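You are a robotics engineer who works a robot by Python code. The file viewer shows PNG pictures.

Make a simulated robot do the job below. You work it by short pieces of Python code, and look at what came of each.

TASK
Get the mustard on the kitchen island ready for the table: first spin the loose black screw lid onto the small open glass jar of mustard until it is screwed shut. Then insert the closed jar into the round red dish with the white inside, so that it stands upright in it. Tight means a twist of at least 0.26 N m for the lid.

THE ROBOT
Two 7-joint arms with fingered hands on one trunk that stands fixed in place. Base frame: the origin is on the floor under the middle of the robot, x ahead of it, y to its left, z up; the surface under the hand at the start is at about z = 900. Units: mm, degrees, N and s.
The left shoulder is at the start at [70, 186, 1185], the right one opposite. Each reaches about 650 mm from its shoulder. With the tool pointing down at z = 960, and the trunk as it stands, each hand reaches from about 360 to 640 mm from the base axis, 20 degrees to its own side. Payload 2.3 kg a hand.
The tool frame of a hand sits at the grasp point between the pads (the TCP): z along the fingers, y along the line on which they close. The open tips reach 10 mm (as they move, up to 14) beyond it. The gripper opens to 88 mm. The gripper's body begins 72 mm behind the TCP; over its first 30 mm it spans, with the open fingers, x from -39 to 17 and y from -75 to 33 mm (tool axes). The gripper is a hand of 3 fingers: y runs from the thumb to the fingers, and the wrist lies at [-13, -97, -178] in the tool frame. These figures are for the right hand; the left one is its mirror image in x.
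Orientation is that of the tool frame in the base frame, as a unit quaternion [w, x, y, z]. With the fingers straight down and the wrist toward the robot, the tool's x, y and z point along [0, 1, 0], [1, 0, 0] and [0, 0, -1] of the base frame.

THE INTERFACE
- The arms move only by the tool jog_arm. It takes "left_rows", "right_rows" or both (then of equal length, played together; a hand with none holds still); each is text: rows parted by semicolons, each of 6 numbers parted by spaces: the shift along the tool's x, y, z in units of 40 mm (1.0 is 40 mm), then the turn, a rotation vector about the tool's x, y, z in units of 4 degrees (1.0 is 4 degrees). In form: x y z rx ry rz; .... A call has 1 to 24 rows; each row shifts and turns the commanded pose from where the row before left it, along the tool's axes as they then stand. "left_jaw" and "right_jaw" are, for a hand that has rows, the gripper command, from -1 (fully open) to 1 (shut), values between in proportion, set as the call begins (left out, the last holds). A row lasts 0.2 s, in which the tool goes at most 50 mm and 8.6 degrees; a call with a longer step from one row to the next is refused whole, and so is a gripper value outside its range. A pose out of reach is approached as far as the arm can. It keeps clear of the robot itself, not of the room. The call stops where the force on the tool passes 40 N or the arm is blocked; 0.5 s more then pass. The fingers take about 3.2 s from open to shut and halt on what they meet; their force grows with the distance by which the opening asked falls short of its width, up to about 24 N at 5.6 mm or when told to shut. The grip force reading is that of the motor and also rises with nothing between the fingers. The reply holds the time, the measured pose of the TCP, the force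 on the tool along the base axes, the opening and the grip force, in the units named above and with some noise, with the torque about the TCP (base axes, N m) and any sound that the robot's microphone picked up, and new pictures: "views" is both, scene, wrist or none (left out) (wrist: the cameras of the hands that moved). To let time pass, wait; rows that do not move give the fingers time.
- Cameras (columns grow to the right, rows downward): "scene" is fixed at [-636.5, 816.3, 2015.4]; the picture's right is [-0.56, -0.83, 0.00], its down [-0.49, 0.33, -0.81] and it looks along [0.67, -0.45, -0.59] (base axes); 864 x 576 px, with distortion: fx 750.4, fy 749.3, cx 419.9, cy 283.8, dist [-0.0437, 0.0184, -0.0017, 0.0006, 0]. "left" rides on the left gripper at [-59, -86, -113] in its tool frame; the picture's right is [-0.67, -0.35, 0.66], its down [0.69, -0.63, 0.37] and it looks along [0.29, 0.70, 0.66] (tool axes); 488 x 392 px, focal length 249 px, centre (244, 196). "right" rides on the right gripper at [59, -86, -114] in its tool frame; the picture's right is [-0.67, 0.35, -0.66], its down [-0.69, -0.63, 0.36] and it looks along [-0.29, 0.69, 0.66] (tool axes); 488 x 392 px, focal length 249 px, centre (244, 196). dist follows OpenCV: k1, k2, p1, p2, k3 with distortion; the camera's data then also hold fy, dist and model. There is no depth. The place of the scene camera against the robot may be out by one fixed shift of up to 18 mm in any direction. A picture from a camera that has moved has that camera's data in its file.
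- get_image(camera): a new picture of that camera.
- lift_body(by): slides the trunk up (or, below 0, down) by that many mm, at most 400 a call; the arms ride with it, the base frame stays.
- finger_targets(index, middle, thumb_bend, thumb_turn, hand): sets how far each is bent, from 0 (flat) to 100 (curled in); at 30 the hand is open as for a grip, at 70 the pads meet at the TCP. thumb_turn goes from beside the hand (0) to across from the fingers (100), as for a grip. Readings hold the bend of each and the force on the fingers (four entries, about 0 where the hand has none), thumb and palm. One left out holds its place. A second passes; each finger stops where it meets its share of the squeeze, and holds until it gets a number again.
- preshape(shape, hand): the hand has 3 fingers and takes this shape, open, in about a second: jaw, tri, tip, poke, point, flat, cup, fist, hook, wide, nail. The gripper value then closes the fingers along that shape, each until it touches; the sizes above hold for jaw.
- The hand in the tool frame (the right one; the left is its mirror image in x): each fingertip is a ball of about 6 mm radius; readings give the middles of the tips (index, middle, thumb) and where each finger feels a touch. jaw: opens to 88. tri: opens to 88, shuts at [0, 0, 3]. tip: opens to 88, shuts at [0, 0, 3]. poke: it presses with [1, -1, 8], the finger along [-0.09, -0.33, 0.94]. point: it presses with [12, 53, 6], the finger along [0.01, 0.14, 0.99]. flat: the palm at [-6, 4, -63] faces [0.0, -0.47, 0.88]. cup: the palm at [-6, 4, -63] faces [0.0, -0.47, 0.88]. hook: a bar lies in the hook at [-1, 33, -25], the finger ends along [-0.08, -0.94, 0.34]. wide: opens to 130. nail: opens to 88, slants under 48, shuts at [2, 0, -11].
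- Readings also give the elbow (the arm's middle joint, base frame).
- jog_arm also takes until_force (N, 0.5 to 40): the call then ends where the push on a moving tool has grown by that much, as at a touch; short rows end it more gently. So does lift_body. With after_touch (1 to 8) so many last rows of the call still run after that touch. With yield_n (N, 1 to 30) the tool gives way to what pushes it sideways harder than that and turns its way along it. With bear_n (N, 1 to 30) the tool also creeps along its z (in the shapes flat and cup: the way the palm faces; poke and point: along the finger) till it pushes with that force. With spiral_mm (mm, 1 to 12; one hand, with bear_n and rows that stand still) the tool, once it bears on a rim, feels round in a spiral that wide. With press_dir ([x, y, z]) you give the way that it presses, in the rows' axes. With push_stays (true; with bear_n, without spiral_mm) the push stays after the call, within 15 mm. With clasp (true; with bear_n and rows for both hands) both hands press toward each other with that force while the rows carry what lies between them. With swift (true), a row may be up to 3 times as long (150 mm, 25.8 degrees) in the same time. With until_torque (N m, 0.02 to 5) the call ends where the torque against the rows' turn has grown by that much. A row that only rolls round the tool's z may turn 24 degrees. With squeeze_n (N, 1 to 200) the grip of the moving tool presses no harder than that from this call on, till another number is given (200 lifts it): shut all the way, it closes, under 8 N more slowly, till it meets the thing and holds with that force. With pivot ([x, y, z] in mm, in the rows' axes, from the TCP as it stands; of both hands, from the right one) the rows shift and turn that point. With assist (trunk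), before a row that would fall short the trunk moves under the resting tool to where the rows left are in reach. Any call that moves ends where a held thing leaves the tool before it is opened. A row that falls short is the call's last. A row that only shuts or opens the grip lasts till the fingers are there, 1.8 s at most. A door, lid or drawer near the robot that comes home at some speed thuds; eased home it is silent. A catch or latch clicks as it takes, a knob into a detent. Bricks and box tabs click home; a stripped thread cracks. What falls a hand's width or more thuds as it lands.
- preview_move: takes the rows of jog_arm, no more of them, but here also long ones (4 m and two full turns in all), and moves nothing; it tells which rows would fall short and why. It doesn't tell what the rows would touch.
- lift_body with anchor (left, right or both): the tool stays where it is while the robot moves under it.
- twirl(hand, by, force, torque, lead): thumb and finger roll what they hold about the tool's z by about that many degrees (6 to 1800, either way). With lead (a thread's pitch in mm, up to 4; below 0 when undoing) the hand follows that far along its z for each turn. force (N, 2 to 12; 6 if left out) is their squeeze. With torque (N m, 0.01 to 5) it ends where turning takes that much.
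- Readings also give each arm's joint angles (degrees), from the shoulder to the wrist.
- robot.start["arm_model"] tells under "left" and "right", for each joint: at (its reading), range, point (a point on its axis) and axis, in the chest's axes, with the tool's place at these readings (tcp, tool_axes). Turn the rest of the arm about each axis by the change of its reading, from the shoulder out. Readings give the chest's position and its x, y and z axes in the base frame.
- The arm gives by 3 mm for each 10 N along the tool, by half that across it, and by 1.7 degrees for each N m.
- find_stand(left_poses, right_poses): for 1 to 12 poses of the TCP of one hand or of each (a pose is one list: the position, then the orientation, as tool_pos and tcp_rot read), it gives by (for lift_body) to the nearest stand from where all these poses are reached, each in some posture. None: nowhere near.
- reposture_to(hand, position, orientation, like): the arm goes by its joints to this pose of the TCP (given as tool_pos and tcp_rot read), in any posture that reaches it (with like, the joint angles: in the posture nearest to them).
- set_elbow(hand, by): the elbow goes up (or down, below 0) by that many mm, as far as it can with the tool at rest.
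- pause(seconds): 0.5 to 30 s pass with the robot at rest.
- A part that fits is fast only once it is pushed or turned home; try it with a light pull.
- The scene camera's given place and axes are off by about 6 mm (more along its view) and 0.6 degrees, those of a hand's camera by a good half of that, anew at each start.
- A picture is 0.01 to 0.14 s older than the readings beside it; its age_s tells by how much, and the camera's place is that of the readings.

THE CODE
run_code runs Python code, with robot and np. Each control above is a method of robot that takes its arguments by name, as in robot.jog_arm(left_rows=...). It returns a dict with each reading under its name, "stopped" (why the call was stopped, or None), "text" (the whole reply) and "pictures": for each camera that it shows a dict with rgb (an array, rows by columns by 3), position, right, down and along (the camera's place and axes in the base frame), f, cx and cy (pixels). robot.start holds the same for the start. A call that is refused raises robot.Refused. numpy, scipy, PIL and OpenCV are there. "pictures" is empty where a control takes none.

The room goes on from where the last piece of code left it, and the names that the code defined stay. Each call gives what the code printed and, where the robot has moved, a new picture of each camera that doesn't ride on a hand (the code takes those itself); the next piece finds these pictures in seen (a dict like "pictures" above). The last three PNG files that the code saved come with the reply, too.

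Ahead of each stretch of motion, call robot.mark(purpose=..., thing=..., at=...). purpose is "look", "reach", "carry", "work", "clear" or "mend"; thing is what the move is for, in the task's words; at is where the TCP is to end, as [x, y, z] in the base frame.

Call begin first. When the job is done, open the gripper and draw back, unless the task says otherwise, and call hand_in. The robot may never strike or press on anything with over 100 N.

Request:
begin()

```text
The code runs in /workdir/runs/start0.
time_s: 0.0
left_tool_pos: [286.1, 339.9, 1149.3]
left_tcp_rot: [-0.001, 0.706, 0.708, 0.0]
left_contact_force: [0.2, 0.0, -0.2]
left_wrist_torque: [-0.01, 0.02, -0.01]
left_grip_width: 87.4
left_grip_force: 0.0
left_shape: jaw
left_bend: [30.0, 30.0, 30.0, 97.0]
left_finger forces: [0.0, 0.0, 0.0, 0.1, 0.0, 0.0]
left_fingertips: [[-5.7, 49.4, 1.9], [9.0, 50.4, 3.5], [-0.5, -51.2, 0.3]]
left_joint angles: [151.5, -15.0, -81.0, 123.9, -108.7, 75.3, 75.4]
left_elbow: [177.4, 147.8, 1382.5]
right_tool_pos: [425.2, -278.3, 1165.0]
right_tcp_rot: [-0.001, 0.707, 0.707, 0.0]
right_contact_force: [-0.6, -0.3, 0.4]
right_wrist_torque: [-0.02, -0.02, 0.02]
right_grip_width: 87.3
right_grip_force: 0.1
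right_shape: jaw
right_bend: [30.0, 30.0, 30.0, 97.0]
right_finger forces: [0.0, 0.0, 0.0, 0.0, 0.1, 0.0]
right_fingertips: [[6.1, 48.5, 2.5], [-8.9, 50.6, 2.6], [-0.9, -51.0, 1.5]]
right_joint angles: [147.1, 63.8, 57.1, 100.8, 96.0, 73.9, -146.4]
right_elbow: [147.7, -383.2, 1278.7]
trunk travel left (down, up): [-743.0, 97.0]
chest position: [3.5, -0.7, 1186.2]
chest axes: [[1.0, -0.0004, -0.0035], [0.0004, 1.0, 0.0009], [0.0035, -0.0009, 1.0]]
at 0 s; pictures: scene
```

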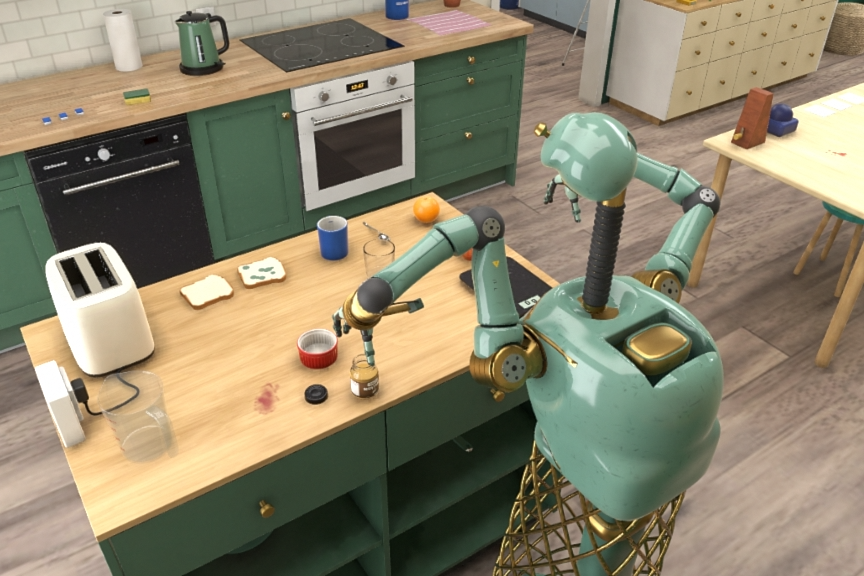

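```python
from PIL import Image
import cv2, json
print(robot.start.keys())
print(json.dumps(robot.start["arm_model"], default=str))
P={}
for c in ['scene','left','right']:
    r=robot.get_image(camera=c)
    p=r['pictures'][c]; P[c]=p
    print(c,{k:v for k,v in p.items() if k!='rgb'})
im=Image.fromarray(P['scene']['rgb']).crop((260,280,440,430)).resize((1080,900),Image.BICUBIC); im.save('s.png')
for c in ['left','right']:
    Image.fromarray(P[c]['rgb']).resize((976,784),Image.BICUBIC).save(c+'.png')
```

```text
dict_keys(['stopped', 'text', 'time_s', 'left_tool_pos', 'left_tcp_rot', 'left_contact_force', 'left_wrist_torque', 'left_grip_width', 'left_grip_force', 'left_shape', 'left_bend', 'left_finger forces', 'left_fingertips', 'left_joint angles', 'left_elbow', 'right_tool_pos', 'right_tcp_rot', 'right_contact_force', 'right_wrist_torque', 'right_grip_width', 'right_grip_force', 'right_shape', 'right_bend', 'right_finger forces', 'right_fingertips', 'right_joint angles', 'right_elbow', 'trunk travel left (down, up)', 'chest position', 'chest axes', 'pictures', 'arm_model'])
{"left": {"at": [151.52, -15.02, -80.97, 123.89, -108.69, 75.35, 75.44], "range": [[-66.0, 170.0], [-23.0, 147.0], [-147.0, 147.0], [2.0, 144.0], [-164.0, 164.0], [-115.0, 115.0], [-172.0, 172.0]], "point": [[65.9, 133.3, -0.2], [65.9, 187.0, -0.2], [97.3, 169.2, 58.2], [176.5, 149.8, 197.9], [185.9, 220.4, 192.5], [180.2, 354.8, 142.2], [213.6, 354.8, 98.5]], "axis": [[0.0, -1.0, 0.0009], [-0.8806, 0.0004, 0.4738], [-0.4576, 0.2584, -0.8508], [-0.8504, 0.152, 0.5036], [0.0398, -0.936, 0.3497], [-0.7695, -0.2519, -0.5869], [-0.6067, 0.001, 0.795]], "slides": [false, false, false, false, false, false, false], "tcp": [278.2, 341.9, -35.0], "tool_axes": [[0.0002, 1.0, -0.0011], [1.0, -0.0002, 0.0061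], [0.0061, -0.0011, -1.0]]}, "right": {"at": [147.1, 63.81, 57.06, 100.76, 95.98, 73.87, -146.38], "range": [[-66.0, 170.0], [-23.0, 147.0], [-147.0, 147.0], [2.0, 144.0], [-164.0, 164.0], [-115.0, 115.0], [-172.0, 172.0]], "point": [[65.9, -131.2, 0.1], [65.9, -184.9, 0.1], [82.2, -246.5, 25.7], [140.3, -381.6, 93.1], [203.8, -364.4, 120.8], [319.4, -288.0, 158.8], [352.8, -288.1, 115.1]], "axis": [[0.0, -1.0, 0.0009], [0.8416, -0.0005, -0.5402], [0.2384, -0.897, 0.3722], [-0.4426, 0.2408, 0.8638], [0.8047, 0.5316, 0.2642], [-0.4396, 0.8327, -0.3367], [0.6068, -0.0011, -0.7949]], "slides": [false, false, false, false, false, false, false], "tcp": [417.4, -275.5, -18.5], "tool_axes": [[0.0006, 1.0, -0.0009], [1.0, -0.0006, 0.0062], [0.0062, -0.0009, -1.0]]}}
scene {'position': array([-636.5,  816.3, 2015.4]), 'right': array([-0.555 , -0.8318,  0.    ]), 'down': array([-0.4902,  0.3271, -0.808 ]), 'along': array([ 0.6721, -0.4484, -0.5892]), 'f': 750.4, 'cx': 419.9, 'cy': 283.8, 'fy': 749.3, 'dist': array([-0.0437,  0.0184, -0.0017,  0.0006,  0.    ]), 'model': 'radial', 'age_s': 0.049}
left {'position': array([ 199.8,  282.3, 1262.9]), 'right': array([-0.35  , -0.6695, -0.6553]), 'down': array([-0.6295,  0.6861, -0.3647]), 'along': array([ 0.6937,  0.2848, -0.6616]), 'f': 248.8, 'cx': 244.0, 'cy': 196.0, 'age_s': 0.04}
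right {'position': array([ 340.8, -218.5, 1277.9]), 'right': array([ 0.3487, -0.67  ,  0.6553]), 'down': array([-0.6303, -0.6851, -0.3652]), 'along': array([ 0.6937, -0.2856, -0.6613]), 'f': 248.8, 'cx': 244.0, 'cy': 196.0, 'age_s': 0.035}
at 0 s; pictures: s.png, left.png, right.png
```

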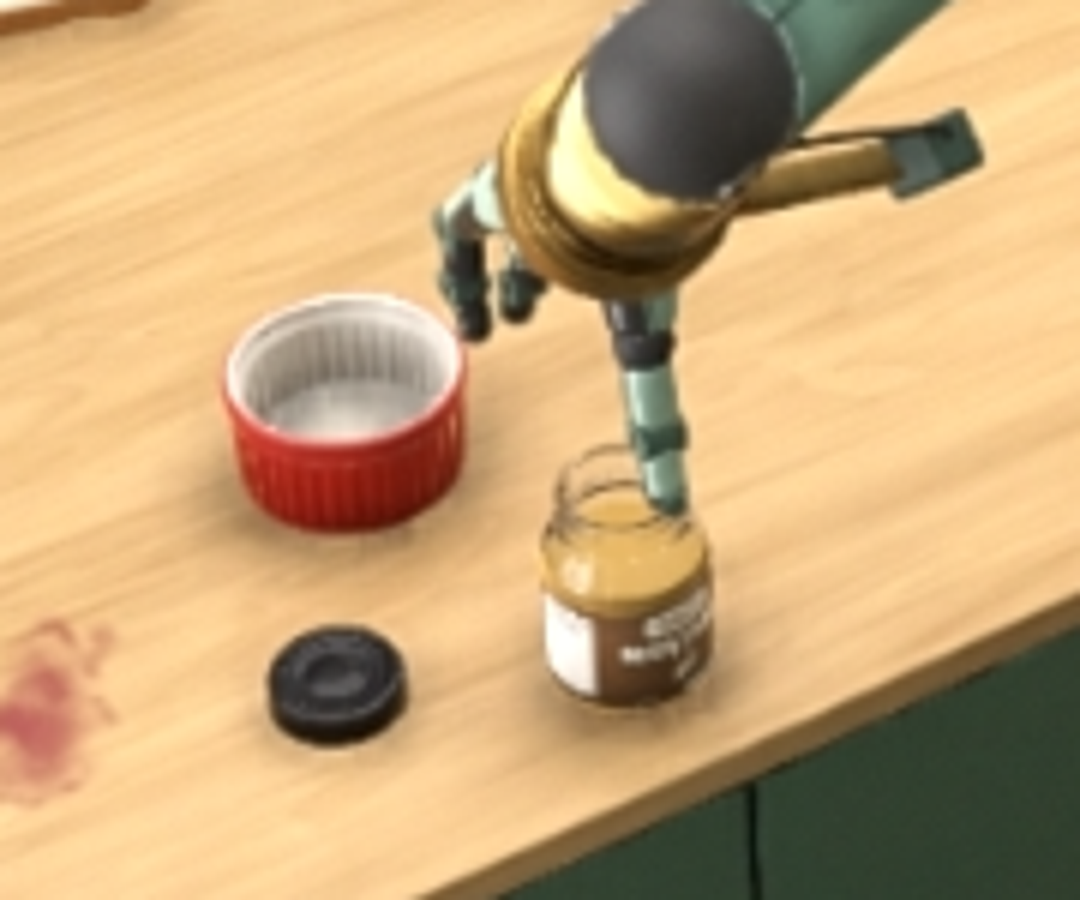

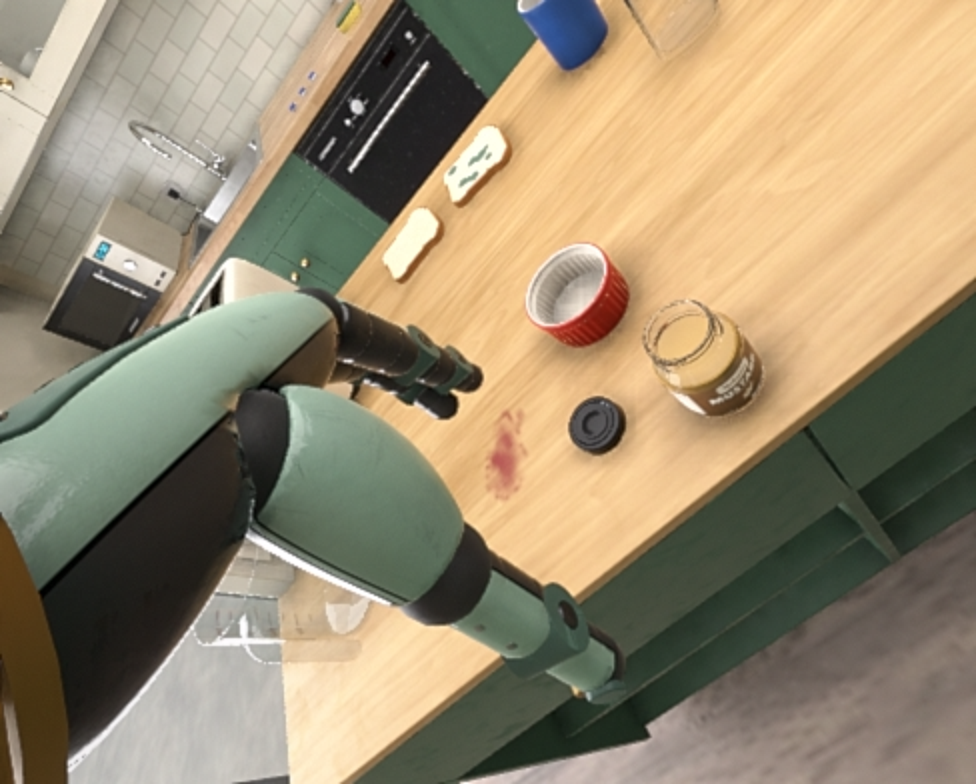

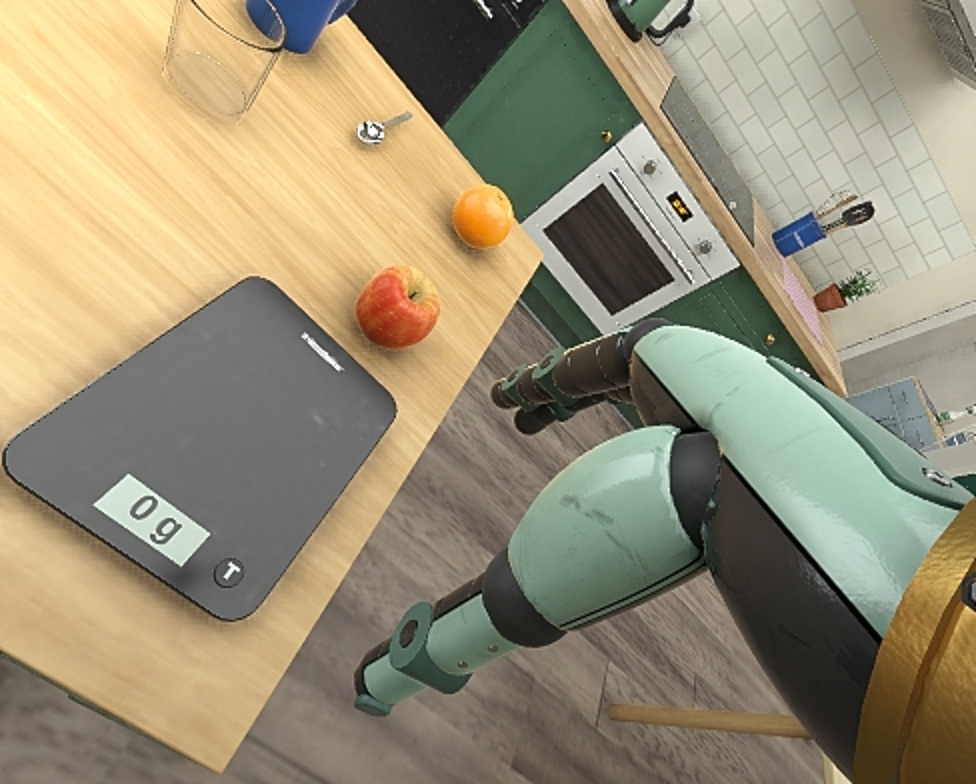

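```python
from scipy.spatial.transform import Rotation as Rot
def ray(p,u,v):
    x=(u-p['cx'])/p['f']; y=(v-p['cy'])/p.get('fy',p['f'])
    if 'dist' in p:
        K=np.array([[p['f'],0,p['cx']],[0,p['fy'],p['cy']],[0,0,1]])
        x,y=cv2.undistortPoints(np.array([[[u,v]]],float),K,np.array(p['dist']))[0,0]
    d=p['along']+x*p['right']+y*p['down']
    return np.array(p['position'],float),d/np.linalg.norm(d)
def onz(p,u,v,z):
    o,d=ray(p,u,v); return o+d*(z-o[2])/d[2]
def proj(p,X):
    X=np.atleast_2d(X)-p['position']
    c=np.stack([X@p['right'],X@p['down'],X@p['along']],1)
    if 'dist' in p:
        K=np.array([[p['f'],0,p['cx']],[0,p['fy'],p['cy']],[0,0,1]])
        return cv2.projectPoints(c,np.zeros(3),np.zeros(3),K,np.array(p['dist']))[0][:,0]
    return np.stack([p['cx']+p['f']*c[:,0]/c[:,2],p['cy']+p['f']*c[:,1]/c[:,2]],1)
def tri(*rs):
    A=np.zeros((3,3));b=np.zeros(3)
    for o,d in rs:
        M=np.eye(3)-np.outer(d,d);A+=M;b+=M@o
    X=np.linalg.solve(A,b)
    return X,[np.linalg.norm(np.cross(X-o,d)) for o,d in rs]
def crop(p,box,s,name,curves=[]):
    im=np.array(Image.fromarray(p['rgb']).crop(box).resize(((box[2]-box[0])*s,(box[3]-box[1])*s),Image.BICUBIC))
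    for C in curves:
        uv=(proj(p,C)+0.5-np.array(box[:2]))*s-0.5
        for q in uv: cv2.circle(im,(int(round(q[0])),int(round(q[1]))),1,(0,255,0),-1)
    Image.fromarray(im).save(name)
def circ(x,y,z,r,n=60):
    t=np.linspace(0,2*np.pi,n,endpoint=False); return np.stack([x+r*np.cos(t),y+r*np.sin(t),z+0*t],1)
S=P['scene'];L=P['left']
sc=lambda u,v:(260+(u+.5)/6-.5,280+(v+.5)/6-.5)
print('lid',tri(ray(S,*sc(337,670)),ray(L,595/2,423/2)))
print('dish',tri(ray(S,*sc(345,370)),ray(L,567/2,285/2)))
print('jar',tri(ray(S,*sc(622,490)),ray(L,678/2,333/2)))
crop(L,(250,110,400,240),7,'l.png')
```

```text
lid (array([452.63934861, 361.97388594, 892.24819064]), [np.float64(6.308999268726108), np.float64(6.308999268726069)])
dish (array([561.37815009, 297.4131505 , 929.67635484]), [np.float64(8.96356840948563), np.float64(8.963568409485383)])
jar (array([420.13266798, 261.20033099, 951.653014  ]), [np.float64(6.299257329219505), np.float64(6.299257329219369)])
at 0 s; pictures: l.png
```

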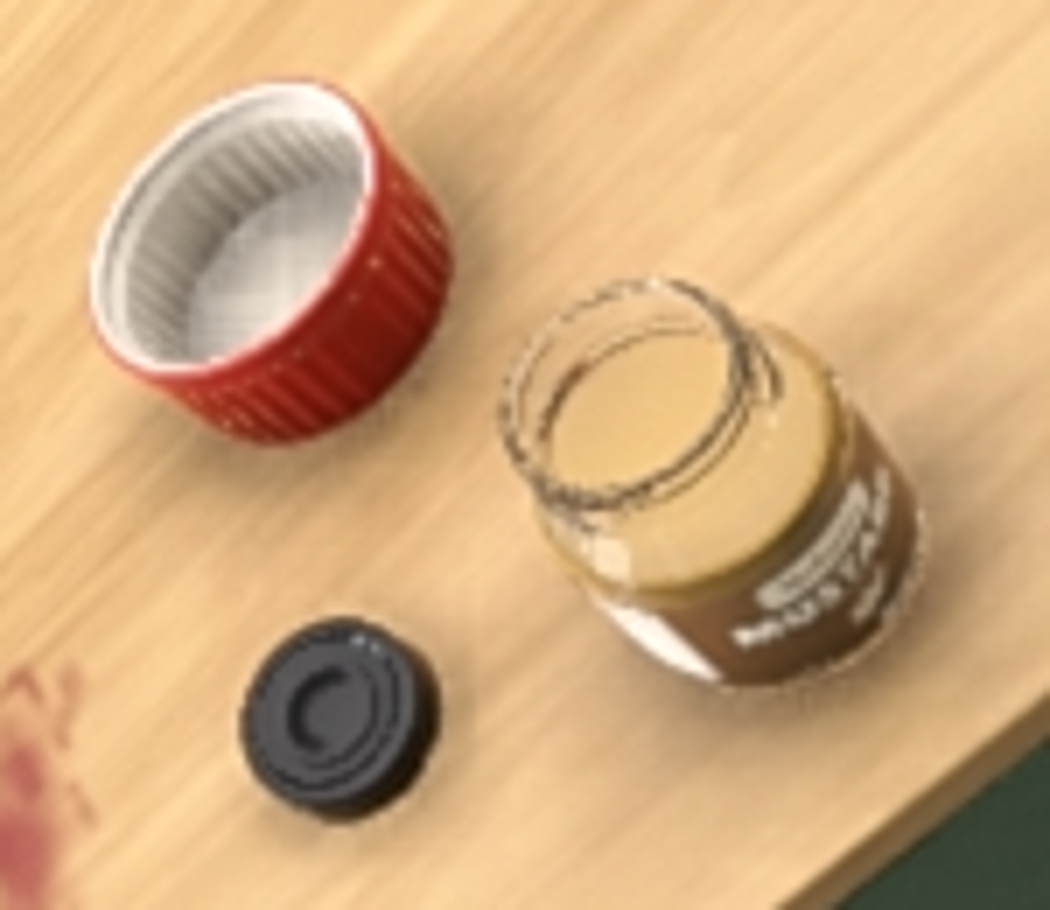

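```python
from scipy.optimize import least_squares
def lc(u,v,box=(250,110),s=7): return (box[0]+(u+.5)/s-.5,box[1]+(v+.5)/s-.5)
def fitc(p,pts,z):
    X=np.array([onz(p,*q,z) for q in pts])[:,:2]
    r=least_squares(lambda a:np.linalg.norm(X-a[:2],axis=1)-a[2],[*X.mean(0),25])
    return r.x.round(1),np.abs(r.fun).max().round(1)
lid_top=[(243,720),(262,660),(300,628),(345,618),(390,636),(415,690),(400,750),(360,792),(310,806),(262,778)]
jar_top=[(500,420),(530,345),(590,297),(650,280),(715,302),(745,355),(720,425),(660,480),(590,505),(525,480)]
jar_bot=[(720,688),(790,688),(860,650),(915,585),(928,530)]
dish_top=[(88,290),(120,190),(200,110),(290,78),(360,105),(385,175),(350,270),(280,350),(180,388),(110,355)]
dish_bot=[(230,436),(290,442),(370,405),(430,340),(453,265)]
for z in [910,914,918]: print('lid',z,fitc(L,[lc(*q) for q in lid_top],z))
for z in [970,975,980,985]: print('jar top',z,fitc(L,[lc(*q) for q in jar_top],z))
print('jar bot',fitc(L,[lc(*q) for q in jar_bot],903))
for z in [940,945,950]: print('dish top',z,fitc(L,[lc(*q) for q in dish_top],z))
print('dish bot',fitc(L,[lc(*q) for q in dish_bot],902))
for n,q,z in [('lid',(337,670),914),('dish',(345,370),945),('jar',(622,490),978)]:
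    print(n,onz(S,*sc(*q),z))
for n,q in [('glass',(380,283)),('mug',(333,252)),('scale',(460,277)),('jug',(148,445)),('edge',(386,408)),('corner',(98,541)),('toaster',(130,360))]:
    print(n,onz(S,*q,900))
print(onz(L,805/2,415/2,900),onz(L,976/2,278/2,900),onz(L,600/2,577/2,900))
R_=P['right']
for q in [(255,277),(3,460),(235,620),(397,410),(205,85)]: print(onz(R_,q[0]/2,q[1]/2,910))
```

```text
lid 910 (array([450.5, 362.2,  24.4]), np.float64(0.9))
lid 914 (array([447.6, 361.3,  24.1]), np.float64(0.9))
lid 918 (array([444.8, 360.4,  23.8]), np.float64(0.9))
jar top 970 (array([417. , 264.8,  23.8]), np.float64(0.7))
jar top 975 (array([413.3, 265.1,  23.4]), np.float64(0.7))
jar top 980 (array([409.6, 265.4,  23. ]), np.float64(0.7))
jar top 985 (array([405.9, 265.7,  22.6]), np.float64(0.7))
jar bot (array([409.3, 265.3,  32.7]), np.float64(0.6))
dish top 940 (array([566.7, 298.8,  47.3]), np.float64(1.2))
dish top 945 (array([561. , 298.6,  46.6]), np.float64(1.2))
dish top 950 (array([555.3, 298.3,  45.8]), np.float64(1.2))
dish bot (array([561.6, 297.9,  43.6]), np.float64(0.4))
lid [423.41741263 370.34166261 914.        ]
dish [531.40649099 308.25481398 945.        ]
jar [386.21411946 274.09117982 978.        ]
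glass [694.64018992  49.41408868 900.        ]
mug [885.56973772  80.84655379 900.        ]
scale [ 603.53246764 -134.1409143   900.        ]
jug [484.2982637  709.44569307 900.        ]
edge [312.95667795 266.793765   900.        ]
corner [314.85888583 851.46424975 900.        ]
toaster [753.68298031 665.35895656 900.        ]
[346.04103708 245.87578572 900.        ] [346.85927836 125.04429482 900.        ] [346.1160884  431.80705902 900.        ]
[ 622.25516095 -140.87750357  910.        ]
[ 413.75661997 -143.87649613  910.        ]
[ 412.87290404 -300.4696232   910.        ]
[ 621.98977815 -305.50396941  910.        ]
[743.08464194  17.21881389 910.        ]
at 0 s; pictures: none, as the robot has not moved
```

```python
from scipy.spatial.transform import Slerp
last=dict(robot.start)
def q2R(q): return Rot.from_quat([q[1],q[2],q[3],q[0]]).as_matrix()
def R2q(R):
    q=Rot.from_matrix(R).as_quat(); return [float(q[3]),float(q[0]),float(q[1]),float(q[2])]
def pose(h,r=None):
    r=r or last; return np.array(r[h+'_tool_pos'],float),q2R(r[h+'_tcp_rot'])
def Rdown(psi):
    a=np.radians(psi); y=np.array([np.cos(a),np.sin(a),0]); z=np.array([0,0,-1.]); return np.stack([np.cross(y,z),y,z],1)
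def Rside(az,pitch):
    a=np.radians(az);p=np.radians(pitch)
    z=np.array([np.cos(a)*np.cos(p),np.sin(a)*np.cos(p),-np.sin(p)]); y=np.array([np.sin(a),-np.cos(a),0])
    return np.stack([np.cross(y,z),y,z],1)
def torows(ps):
    out=[]
    for (p0,R0),(p1,R1) in zip(ps[:-1],ps[1:]):
        d=R0.T@(np.array(p1)-np.array(p0))/40; w=np.degrees(Rot.from_matrix(R0.T@R1).as_rotvec())/4
        out.append(' '.join('%.4f'%v for v in [*d,*w]))
    return '; '.join(out)
def seg(a,b,n):
    s=Slerp([0,1],Rot.from_matrix([a[1],b[1]]))
    return [(np.array(a[0])+(np.array(b[0])-np.array(a[0]))*t,s(t).as_matrix()) for t in np.arange(1,n+1)/n]
J=np.array([409.5,265.3])
for az in [60,70,80,90]:
  for pit in [15,20,30]:
    Rr=Rside(az,pit); g=np.array([*J,935.]); pre=g-Rr[:,2]*80+[0,0,20]
    r=robot.preview_move(right_rows=torows([pose('right'),(pre,Rr),(g,Rr)]))
    print(az,pit,r['text'])
```

```text
60 15 right hand would fall short: row 2 (row 2: the arm would meet the robot's body; short by 70.0 mm and 0.0 degrees; no clear posture reaches the last pose from here; with assist the robot looks for a place from which the rows are in reach)
right fingertips at the last pose, as now bent (base frame): [[453.0, 245.0, 938.0], [453.0, 242.0, 924.0], [366.0, 293.0, 933.0]]
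60 20 right hand would fall short: row 2 (row 2: the arm would meet the robot's body; short by 71.0 mm and 0.0 degrees; no clear posture reaches the last pose from here; with assist the robot looks for a place from which the rows are in reach)
right fingertips at the last pose, as now bent (base frame): [[453.0, 245.0, 938.0], [452.0, 241.0, 924.0], [366.0, 293.0, 933.0]]
60 30 right hand would fall short: row 2 (row 2: the arm would meet the robot's body; short by 74.0 mm and 0.0 degrees; no clear posture reaches the last pose from here; with assist the robot looks for a place from which the rows are in reach)
right fingertips at the last pose, as now bent (base frame): [[454.0, 246.0, 937.0], [451.0, 240.0, 924.0], [366.0, 293.0, 933.0]]
70 15 right hand would fall short: row 2 (row 2: the arm would meet the robot's body; short by 33.0 mm and 0.0 degrees; the last pose is in reach with the trunk moved by -150.0 mm; with assist the robot looks for a place from which the rows are in reach)
right fingertips at the last pose, as now bent (base frame): [[456.0, 253.0, 938.0], [456.0, 250.0, 924.0], [362.0, 285.0, 933.0]]
70 20 right hand would fall short: row 2 (row 2: the arm would meet the robot's body; short by 32.0 mm and 0.0 degrees; the last pose is in reach with the trunk moved by -150.0 mm; with assist the robot looks for a place from which the rows are in reach)
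right fingertips at the last pose, as now bent (base frame): [[456.0, 253.0, 938.0], [456.0, 249.0, 924.0], [362.0, 285.0, 933.0]]
70 30 right hand would fall short: row 2 (row 2: the arm would meet the robot's body; short by 34.0 mm and 0.0 degrees; no clear posture reaches the last pose from here; with assist the robot looks for a place from which the rows are in reach)
right fingertips at the last pose, as now bent (base frame): [[457.0, 254.0, 937.0], [455.0, 248.0, 924.0], [362.0, 285.0, 933.0]]
80 15 right hand would fall short: row 2 (row 2: the arm would meet the robot's body; short by 14.0 mm and 0.0 degrees; the last pose is in reach with the trunk moved by -50.0 mm; with assist the robot looks for a place from which the rows are in reach)
right fingertips at the last pose, as now bent (base frame): [[458.0, 261.0, 938.0], [458.0, 259.0, 924.0], [360.0, 276.0, 933.0]]
80 20 right hand would fall short: row 2 (row 2: the arm would meet the robot's body; short by 10.0 mm and 0.0 degrees; the last pose is in reach with the trunk moved by -50.0 mm; with assist the robot looks for a place from which the rows are in reach)
right fingertips at the last pose, as now bent (base frame): [[458.0, 262.0, 938.0], [458.0, 258.0, 924.0], [360.0, 276.0, 933.0]]
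80 30 right hand would fall short: row 2 (row 2: joint 2 at its end (1 is at the shoulder); short by 11.0 mm and 0.0 degrees; the last pose is in reach with the trunk moved by -50.0 mm; with assist the robot looks for a place from which the rows are in reach)
right fingertips at the last pose, as now bent (base frame): [[458.0, 262.0, 937.0], [458.0, 256.0, 924.0], [360.0, 276.0, 933.0]]
90 15 right hand would fall short: row 2 (row 2: the arm would meet the robot's body; short by 16.0 mm and 0.0 degrees; the last pose is in reach with the trunk moved by -50.0 mm; with assist the robot looks for a place from which the rows are in reach)
right fingertips at the last pose, as now bent (base frame): [[458.0, 270.0, 938.0], [459.0, 267.0, 924.0], [359.0, 268.0, 933.0]]
90 20 right hand would fall short: row 2 (row 2: the arm would meet the robot's body; short by 6.0 mm and 0.0 degrees; another posture of the arm reaches the last pose; with assist the robot looks for a place from which the rows are in reach)
right fingertips at the last pose, as now bent (base frame): [[458.0, 270.0, 938.0], [459.0, 266.0, 924.0], [359.0, 268.0, 933.0]]
90 30 every row is in reach
right fingertips at the last pose, as now bent (base frame): [[458.0, 271.0, 937.0], [459.0, 265.0, 924.0], [359.0, 268.0, 933.0]]
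at 0 s; pictures: scene
```

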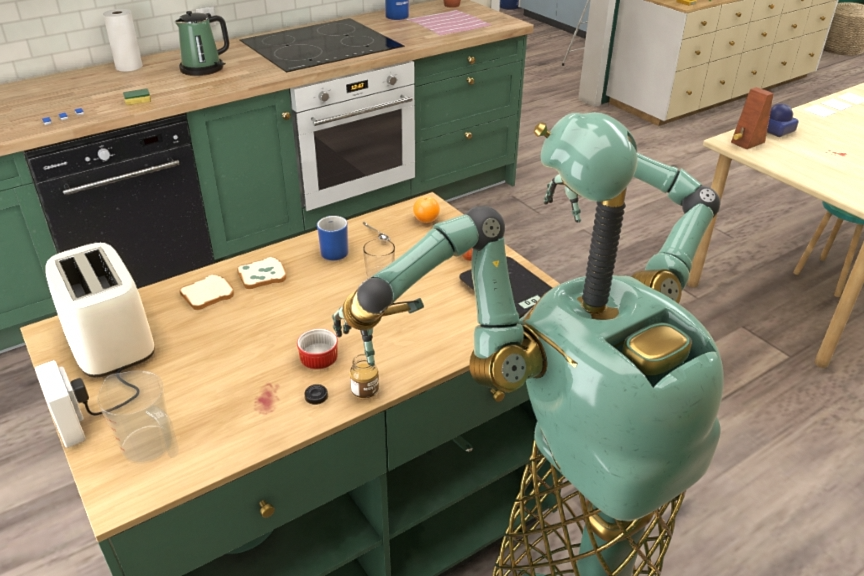

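```python
for p0 in [60,90,120,150]:
    ps=[pose('left'),([448,361,980],Rdown(p0/2)),([448,361,910],Rdown(p0/2)),([448,361,1000],Rdown(p0/2)),([*J,1000],Rdown(p0)),([*J,978],Rdown(p0))]+[([*J,978],Rdown(p0-20*k)) for k in range(1,17)]
    r=robot.preview_move(left_rows=torows(ps)); print(p0,r['text'])
print(r.keys())
```

```text
60 left hand would fall short: row 16, 17, 20, 21 (row 16: joint 5, 6 at its end (1 is at the shoulder); short by 2.0 mm and 10.0 degrees; another posture of the arm reaches the last pose; with assist the robot looks for a place from which the rows are in reach)
left fingertips at the last pose, as now bent (base frame): [[405.0, 315.0, 976.0], [391.0, 313.0, 975.0], [417.0, 216.0, 977.0]]
90 left hand would fall short: row 4, 5, 6, 7, 18, 19 (row 4: the arm would meet the robot's body; short by 81.0 mm and 35.0 degrees; another posture of the arm reaches the last pose; with assist the robot looks for a place from which the rows are in reach)
left fingertips at the last pose, as now bent (base frame): [[381.0, 306.0, 976.0], [369.0, 298.0, 975.0], [440.0, 227.0, 977.0]]
120 left hand would fall short: row 4, 5, 6, 7, 8, 9, 10, 11, 19, 20, 21 (row 4: joint 2, 7 at its end (1 is at the shoulder); short by 103.0 mm and 59.0 degrees; another posture of the arm reaches the last pose; with assist the robot looks for a place from which the rows are in reach)
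left fingertips at the last pose, as now bent (base frame): [[364.0, 287.0, 976.0], [358.0, 274.0, 975.0], [455.0, 248.0, 977.0]]
150 left hand would fall short: row 1, 2, 3, 4, 5, 6, 7, 8, 9, 10, 11, 21 (row 1: the arm would meet the robot's body; short by 41.0 mm and 13.0 degrees; no clear posture reaches the last pose from here; it does with the tool turned by [3.0, -15.0, 0.0] degrees about the base axes; with assist the robot looks for a place from which the rows are in reach)
left fingertips at the last pose, as now bent (base frame): [[359.0, 262.0, 976.0], [361.0, 248.0, 975.0], [458.0, 274.0, 977.0]]
dict_keys(['stopped', 'text', 'left hand would fall short', 'left fingertips at the last pose, as now bent (base frame)', 'pictures'])
at 0 s; pictures: scene
```

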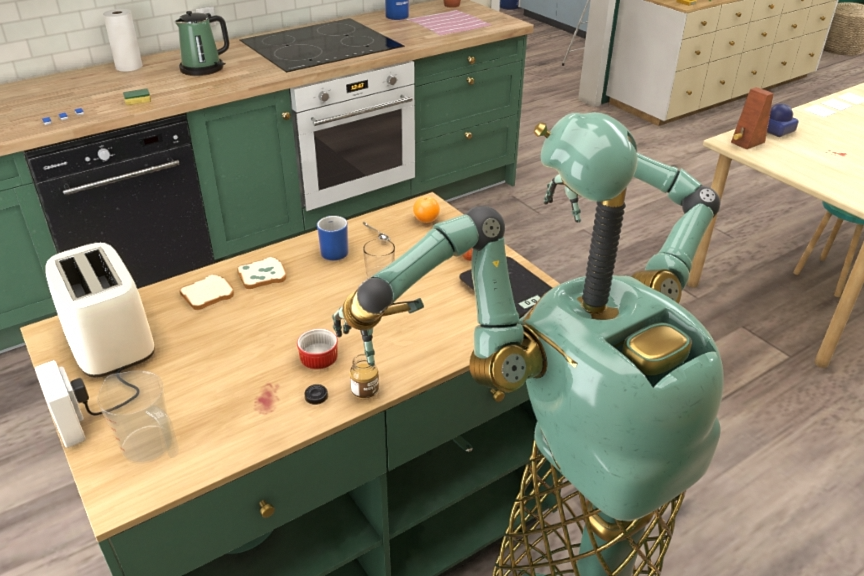

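```python
for az in [88,92,96,100,105]:
  for pit in [20,23,26]:
    Rr=Rside(az,pit); g=np.array([*J,932.])+Rr[:,2]*[1,1,0]*3; pre=g-Rr[:,2]*80+[0,0,10]
    ps=[pose('right')]; ps+=seg(ps[-1],(pre,Rr),16); ps+=seg(ps[-1],(g,Rr),4)
    r=robot.preview_move(right_rows=torows(ps))
    print(az,pit,r['text'].split('\n')[0][:200])
```

```text
88 20 right hand would fall short: row 20 (row 20: the arm would meet the robot's body; short by 8.0 mm and 0.0 degrees; the last pose is in reach with the trunk moved by -50.0 mm; with assist the robot loo
88 23 right hand would fall short: row 20 (row 20: the arm would meet the robot's body; short by 6.0 mm and 0.0 degrees; the last pose is in reach with the trunk moved by -50.0 mm; with assist the robot loo
88 26 every row is in reach
92 20 right hand would fall short: row 20 (row 20: the arm would meet the robot's body; short by 9.0 mm and 0.0 degrees; the last pose is in reach with the trunk moved by -50.0 mm; with assist the robot loo
92 23 right hand would fall short: row 20 (row 20: the arm would meet the robot's body; short by 5.0 mm and 0.0 degrees; the last pose is in reach with the trunk moved by -50.0 mm; with assist the robot loo
92 26 every row is in reach
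96 20 right hand would fall short: row 20 (row 20: the arm would meet the robot's body; short by 11.0 mm and 0.0 degrees; the last pose is in reach with the trunk moved by -50.0 mm; with assist the robot lo
96 23 right hand would fall short: row 20 (row 20: the arm would meet the robot's body; short by 5.0 mm and 0.0 degrees; the last pose is in reach with the trunk moved by -50.0 mm; with assist the robot loo
96 26 every row is in reach
100 20 right hand would fall short: row 20 (row 20: the arm would meet the robot's body; short by 9.0 mm and 0.0 degrees; the last pose is in reach with the trunk moved by -100.0 mm; with assist the robot lo
100 23 right hand would fall short: row 20 (row 20: the arm would meet the robot's body; short by 5.0 mm and 0.0 degrees; the last pose is in reach with the trunk moved by -100.0 mm; with assist the robot lo
100 26 every row is in reach
105 20 right hand would fall short: row 20 (row 20: the arm would meet the robot's body; short by 12.0 mm and 0.0 degrees; the last pose is in reach with the trunk moved by -100.0 mm; with assist the robot l
105 23 right hand would fall short: row 20 (row 20: joint 2 at its end (1 is at the shoulder); short by 8.0 mm and 0.0 degrees; the last pose is in reach with the trunk moved by -100.0 mm; with assist the ro
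105 26 right hand would fall short: row 20 (row 20: joint 2 at its end (1 is at the shoulder); short by 5.0 mm and 0.0 degrees; the last pose is in reach with the trunk moved by -100.0 mm; with assist the ro
at 0 s; pictures: scene
```

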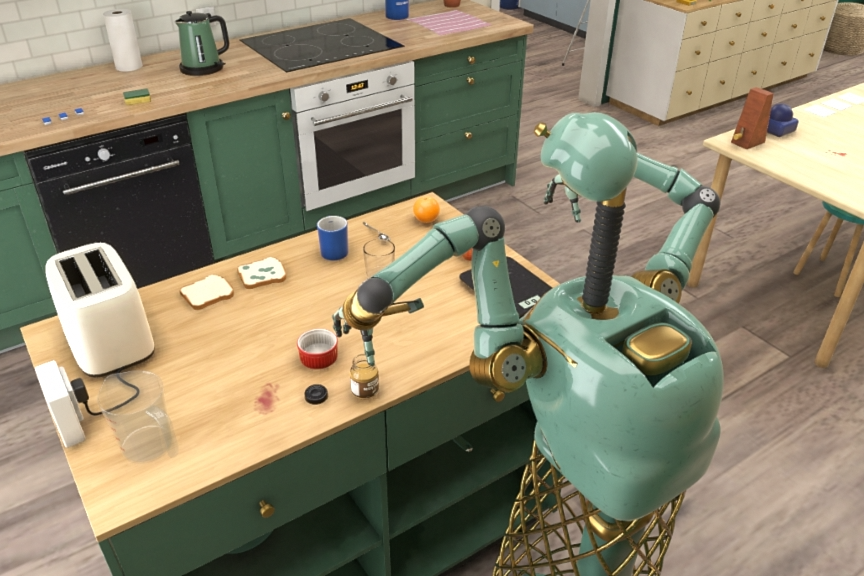

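```python
for dz in [40,60]:
  for az,pit in [(85,20),(90,20),(90,23)]:
    Rr=Rside(az,pit); g=np.array([*J,932.+dz])+Rr[:,2]*[1,1,0]*8; pre=g-Rr[:,2]*80+[0,0,10]
    ps=[pose('right')]; ps+=seg(ps[-1],(pre,Rr),16); ps+=seg(ps[-1],(g,Rr),4)
    r=robot.preview_move(right_rows=torows(ps))
    print(dz,az,pit,r['text'].split('\n')[0][:200])
for dz in [0,50]:
  for p0 in [45,60,70]:
    ps=[pose('left'),([448,361,980+dz],Rdown(p0/2)),([448,361,910+dz],Rdown(p0/2)),([448,361,1000+dz],Rdown(p0/2)),([*J,1000+dz],Rdown(p0)),([*J,978+dz],Rdown(p0))]+[([*J,978+dz],Rdown(a)) for a in range(30,-170,-15)]
    r=robot.preview_move(left_rows=torows(ps)); print(dz,p0,r['text'].split('\n')[0][:200])
print(list(enumerate(range(30,-170,-15),6)))
```

```text
40 85 20 every row is in reach
40 90 20 every row is in reach
40 90 23 every row is in reach
60 85 20 every row is in reach
60 90 20 every row is in reach
60 90 23 every row is in reach
0 45 left hand would fall short: row 4, 19 (row 4: the arm would meet the robot's body; short by 23.0 mm and 5.0 degrees; no clear posture reaches the last pose from here; it does with the tool turned by [
0 60 left hand would fall short: row 19 (row 19: joint 5, 6 at its end (1 is at the shoulder); short by 2.0 mm and 16.0 degrees; no clear posture reaches the last pose from here; it does with the tool turn
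0 70 left hand would fall short: row 4, 5, 6, 19 (row 4: the arm would meet the robot's body; short by 59.0 mm and 20.0 degrees; no clear posture reaches the last pose from here; it does with the tool turn
50 45 left hand would fall short: row 4, 5, 18, 19 (row 4: the arm would meet the robot's body; short by 54.0 mm and 12.0 degrees; no clear posture reaches the last pose from here; it does with the tool tur
50 60 left hand would fall short: row 4, 5, 6, 18, 19 (row 4: the arm would meet the robot's body; short by 76.0 mm and 22.0 degrees; no clear posture reaches the last pose from here; it does with the tool 
50 70 left hand would fall short: row 4, 5, 6, 18, 19 (row 4: the arm would meet the robot's body; short by 80.0 mm and 27.0 degrees; no clear posture reaches the last pose from here; it does with the tool 
[(6, 30), (7, 15), (8, 0), (9, -15), (10, -30), (11, -45), (12, -60), (13, -75), (14, -90), (15, -105), (16, -120), (17, -135), (18, -150), (19, -165)]
at 0 s; pictures: scene
```

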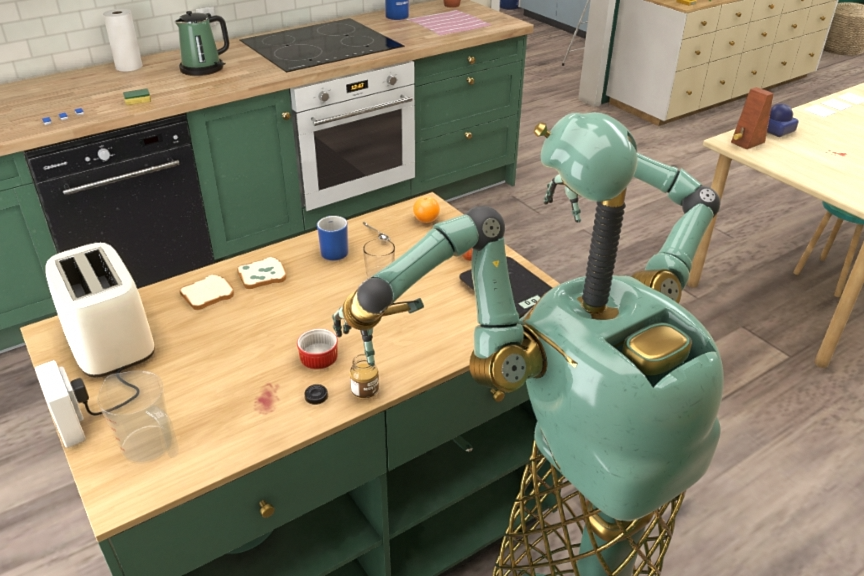

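```python
def show(r,hs=('left','right')):
    global last
    last={**last,**r}
    print('t',r.get('time_s'),'stopped',r['stopped'])
    for l in r['text'].split('\n'):
        if (l.startswith('left_') and 'left' not in hs) or (l.startswith('right_') and 'right' not in hs) or l.startswith('chest axes') or l.startswith('time_s'): continue
        print('  ',l)
def eseg(a,b,n):
    s=Slerp([0,1],Rot.from_matrix([a[1],b[1]]))
    w=np.minimum(np.minimum(np.arange(1,n+1),np.arange(n,0,-1)),2.5); T=np.clip(np.cumsum(w)/w.sum(),0,1)
    return [(np.array(a[0])+(np.array(b[0])-np.array(a[0]))*t,s(t).as_matrix()) for t in T]
robot.mark(purpose='reach',thing='black screw lid (left hand) and mustard jar (right hand)',at=[448,361,975])
r=robot.lift_body(by=-40); show(r)
Rr=Rside(90,20)
pl=[pose('left')]; pl+=eseg(pl[0],([448,361,975],Rdown(0)),14)
pr=[pose('right')]; pr+=eseg(pr[0],([410,185,960],Rr),14)
pv=robot.preview_move(left_rows=torows(pl),right_rows=torows(pr)); print(pv['text'])
if 'every row' in pv['text'] and 'short' not in pv['text']:
    r=robot.jog_arm(left_rows=torows(pl),right_rows=torows(pr),left_jaw=-0.6,right_jaw=-1,views='both'); show(r)
    P1=r['pictures']
    for c in ['left','right']:
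        Image.fromarray(P1[c]['rgb']).resize((976,784),Image.BICUBIC).save(c+'.png')
```

```text
t 1.1 stopped None
   left_tool_pos: [285.6, 339.6, 1110.0]
   left_tcp_rot: [-0.002, 0.706, 0.708, 0.0]
   left_contact_force: [-0.4, -0.2, -0.3]
   left_wrist_torque: [-0.01, -0.03, -0.02]
   left_grip_width: 87.4
   left_grip_force: 0.1
   left_shape: jaw
   left_bend: [30.0, 30.0, 30.0, 97.0]
   left_finger forces: [0.1, 0.1, 0.0, 0.1, 0.0, 0.1]
   left_fingertips: [[-5.7, 49.4, 1.9], [9.0, 50.4, 3.5], [-0.5, -51.2, 0.3]]
   left_joint angles: [151.6, -15.1, -81.1, 124.0, -108.8, 75.4, 75.3]
   left_elbow: [181.9, 148.0, 1341.9]
   right_tool_pos: [424.7, -277.5, 1124.4]
   right_tcp_rot: [-0.001, 0.706, 0.708, -0.001]
   right_contact_force: [0.4, 0.3, -0.5]
   right_wrist_torque: [0.01, 0.0, -0.01]
   right_grip_width: 87.7
   right_grip_force: 0.0
   right_shape: jaw
   right_bend: [30.0, 30.0, 30.0, 97.0]
   right_finger forces: [0.0, 0.1, 0.1, 0.1, 0.0, 0.1]
   right_fingertips: [[6.1, 48.5, 2.5], [-8.9, 50.6, 2.6], [-0.9, -51.0, 1.5]]
   right_joint angles: [147.1, 63.8, 57.1, 100.7, 96.0, 73.9, -146.4]
   right_elbow: [146.6, -383.7, 1238.5]
   trunk travel left (down, up): [-703.0, 137.0]
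   chest position: [4.7, -1.9, 1146.6]
every row is in reach
left fingertips at the last pose, as now bent (base frame): [[497.0, 356.0, 972.0], [498.0, 370.0, 971.0], [398.0, 362.0, 973.0]]
right fingertips at the last pose, as now bent (base frame): [[460.0, 190.0, 964.0], [461.0, 186.0, 951.0], [361.0, 187.0, 960.0]]
t 5.1 stopped None
   left_tool_pos: [448.5, 362.7, 975.0]
   left_tcp_rot: [-0.001, 0.706, 0.708, 0.0]
   left_contact_force: [0.7, -0.9, -0.1]
   left_wrist_torque: [-0.01, 0.0, 0.02]
   left_grip_width: 69.7
   left_grip_force: 0.0
   left_shape: jaw
   left_bend: [38.0, 38.0, 38.0, 98.0]
   left_finger forces: [0.1, 0.0, 0.0, 0.0, 0.0, 0.1]
   left_fingertips: [[-4.9, 40.7, 3.0], [8.9, 41.2, 2.5], [-0.1, -41.7, 3.6]]
   left_joint angles: [120.9, -1.8, -55.5, 94.6, -79.3, 56.2, 82.0]
   left_elbow: [272.8, 199.2, 1250.3]
   right_tool_pos: [411.3, 186.3, 960.3]
   right_tcp_rot: [-0.404, 0.579, 0.58, 0.405]
   right_contact_force: [0.1, 0.3, -0.9]
   right_wrist_torque: [-0.01, -0.03, 0.0]
   right_grip_width: 87.8
   right_grip_force: 0.1
   right_shape: jaw
   right_bend: [30.0, 30.0, 30.0, 97.0]
   right_finger forces: [0.0, 0.1, 0.0, 0.0, 0.0, 0.1]
   right_fingertips: [[6.1, 48.5, 2.5], [-8.9, 50.6, 2.6], [-0.9, -51.0, 1.5]]
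   right_joint angles: [63.6, 7.6, 86.6, 91.8, -7.7, 35.9, -25.0]
   right_elbow: [275.4, -192.5, 1041.5]
   left joints allow a turn about the tool's z of: [60.0, -50.0]
   right joints allow a turn about the tool's z of: [110.0, -30.0]
   trunk travel left (down, up): [-703.0, 137.0]
   chest position: [5.7, 3.4, 1145.5]
at 5 s; pictures: scene, left.png, right.png
```

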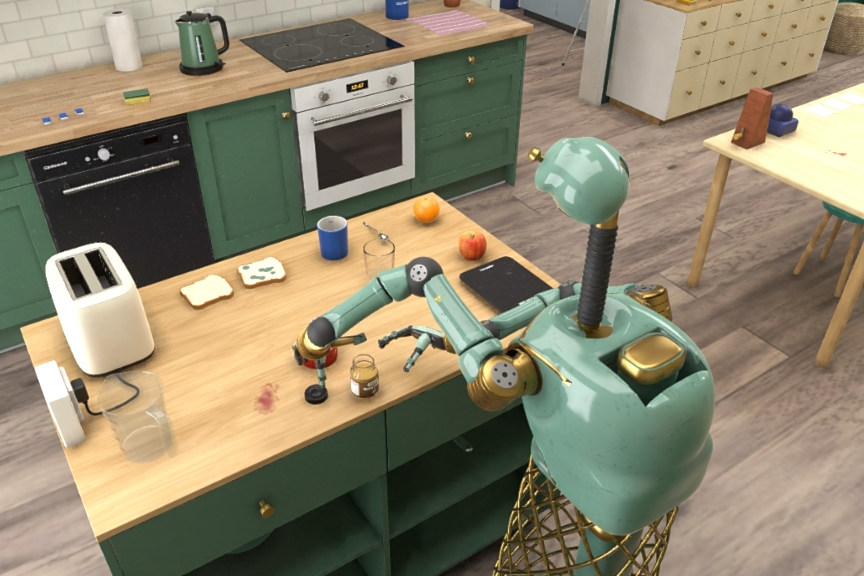

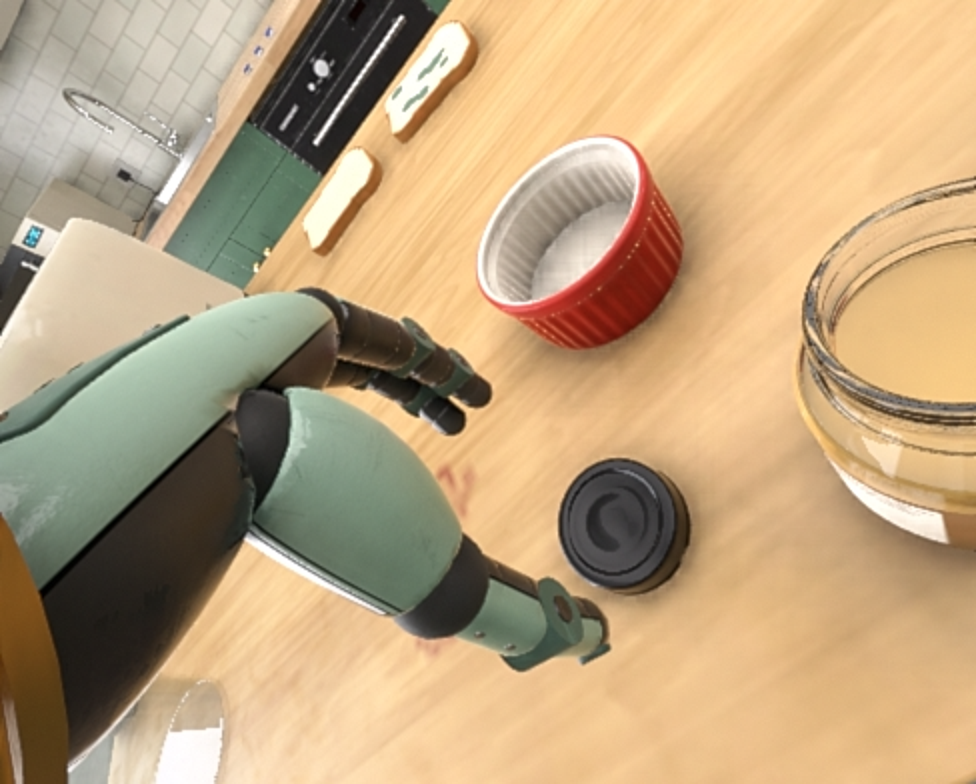

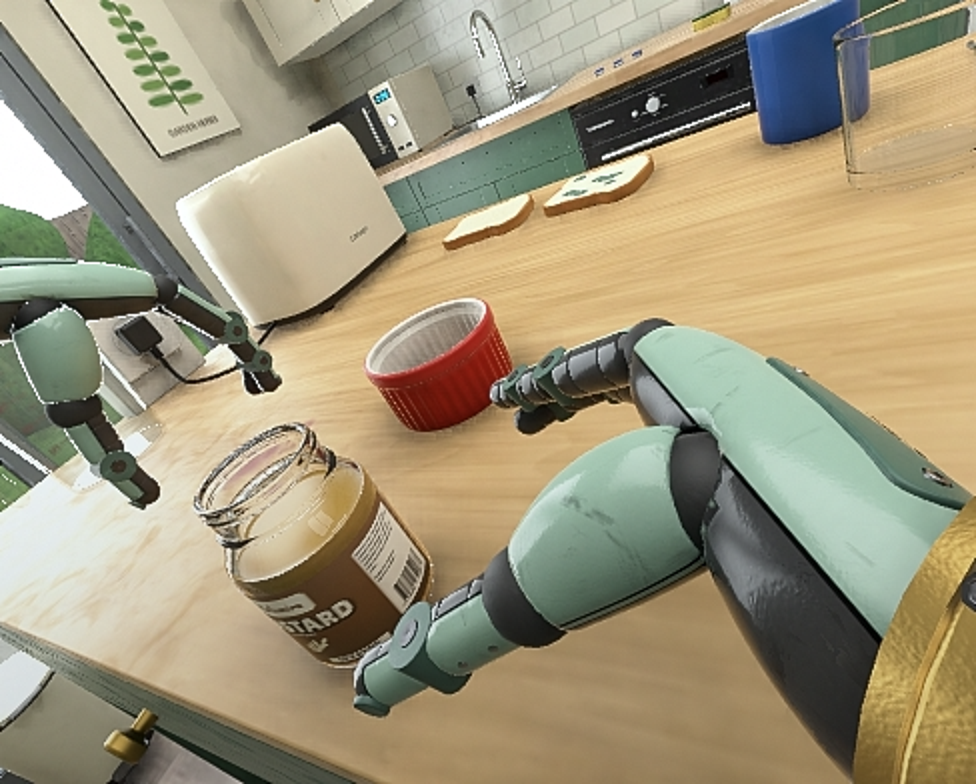

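```python
L1=P1['left'];R1=P1['right']
def tips(h,r=None):
    r=r or last; p,R=pose(h,r); return p+np.array(r[h+'_fingertips'])@R.T
C=[circ(409.5,265.3,980,23),circ(409.5,265.3,903,32.7),circ(447.6,361.3,914,24.1),circ(447.6,361.3,900,24.1),circ(561,298.6,945,46.6),circ(561.6,298,902,43.6),tips('left'),tips('right')]
crop(L1,(220,55,488,345),4,'l.png',C)
crop(R1,(50,130,290,370),5,'r.png',C)
crop(L1,(265,215,365,315),10,'l2.png',[])
```

```text
at 5 s; pictures: l.png, r.png, l2.png
```

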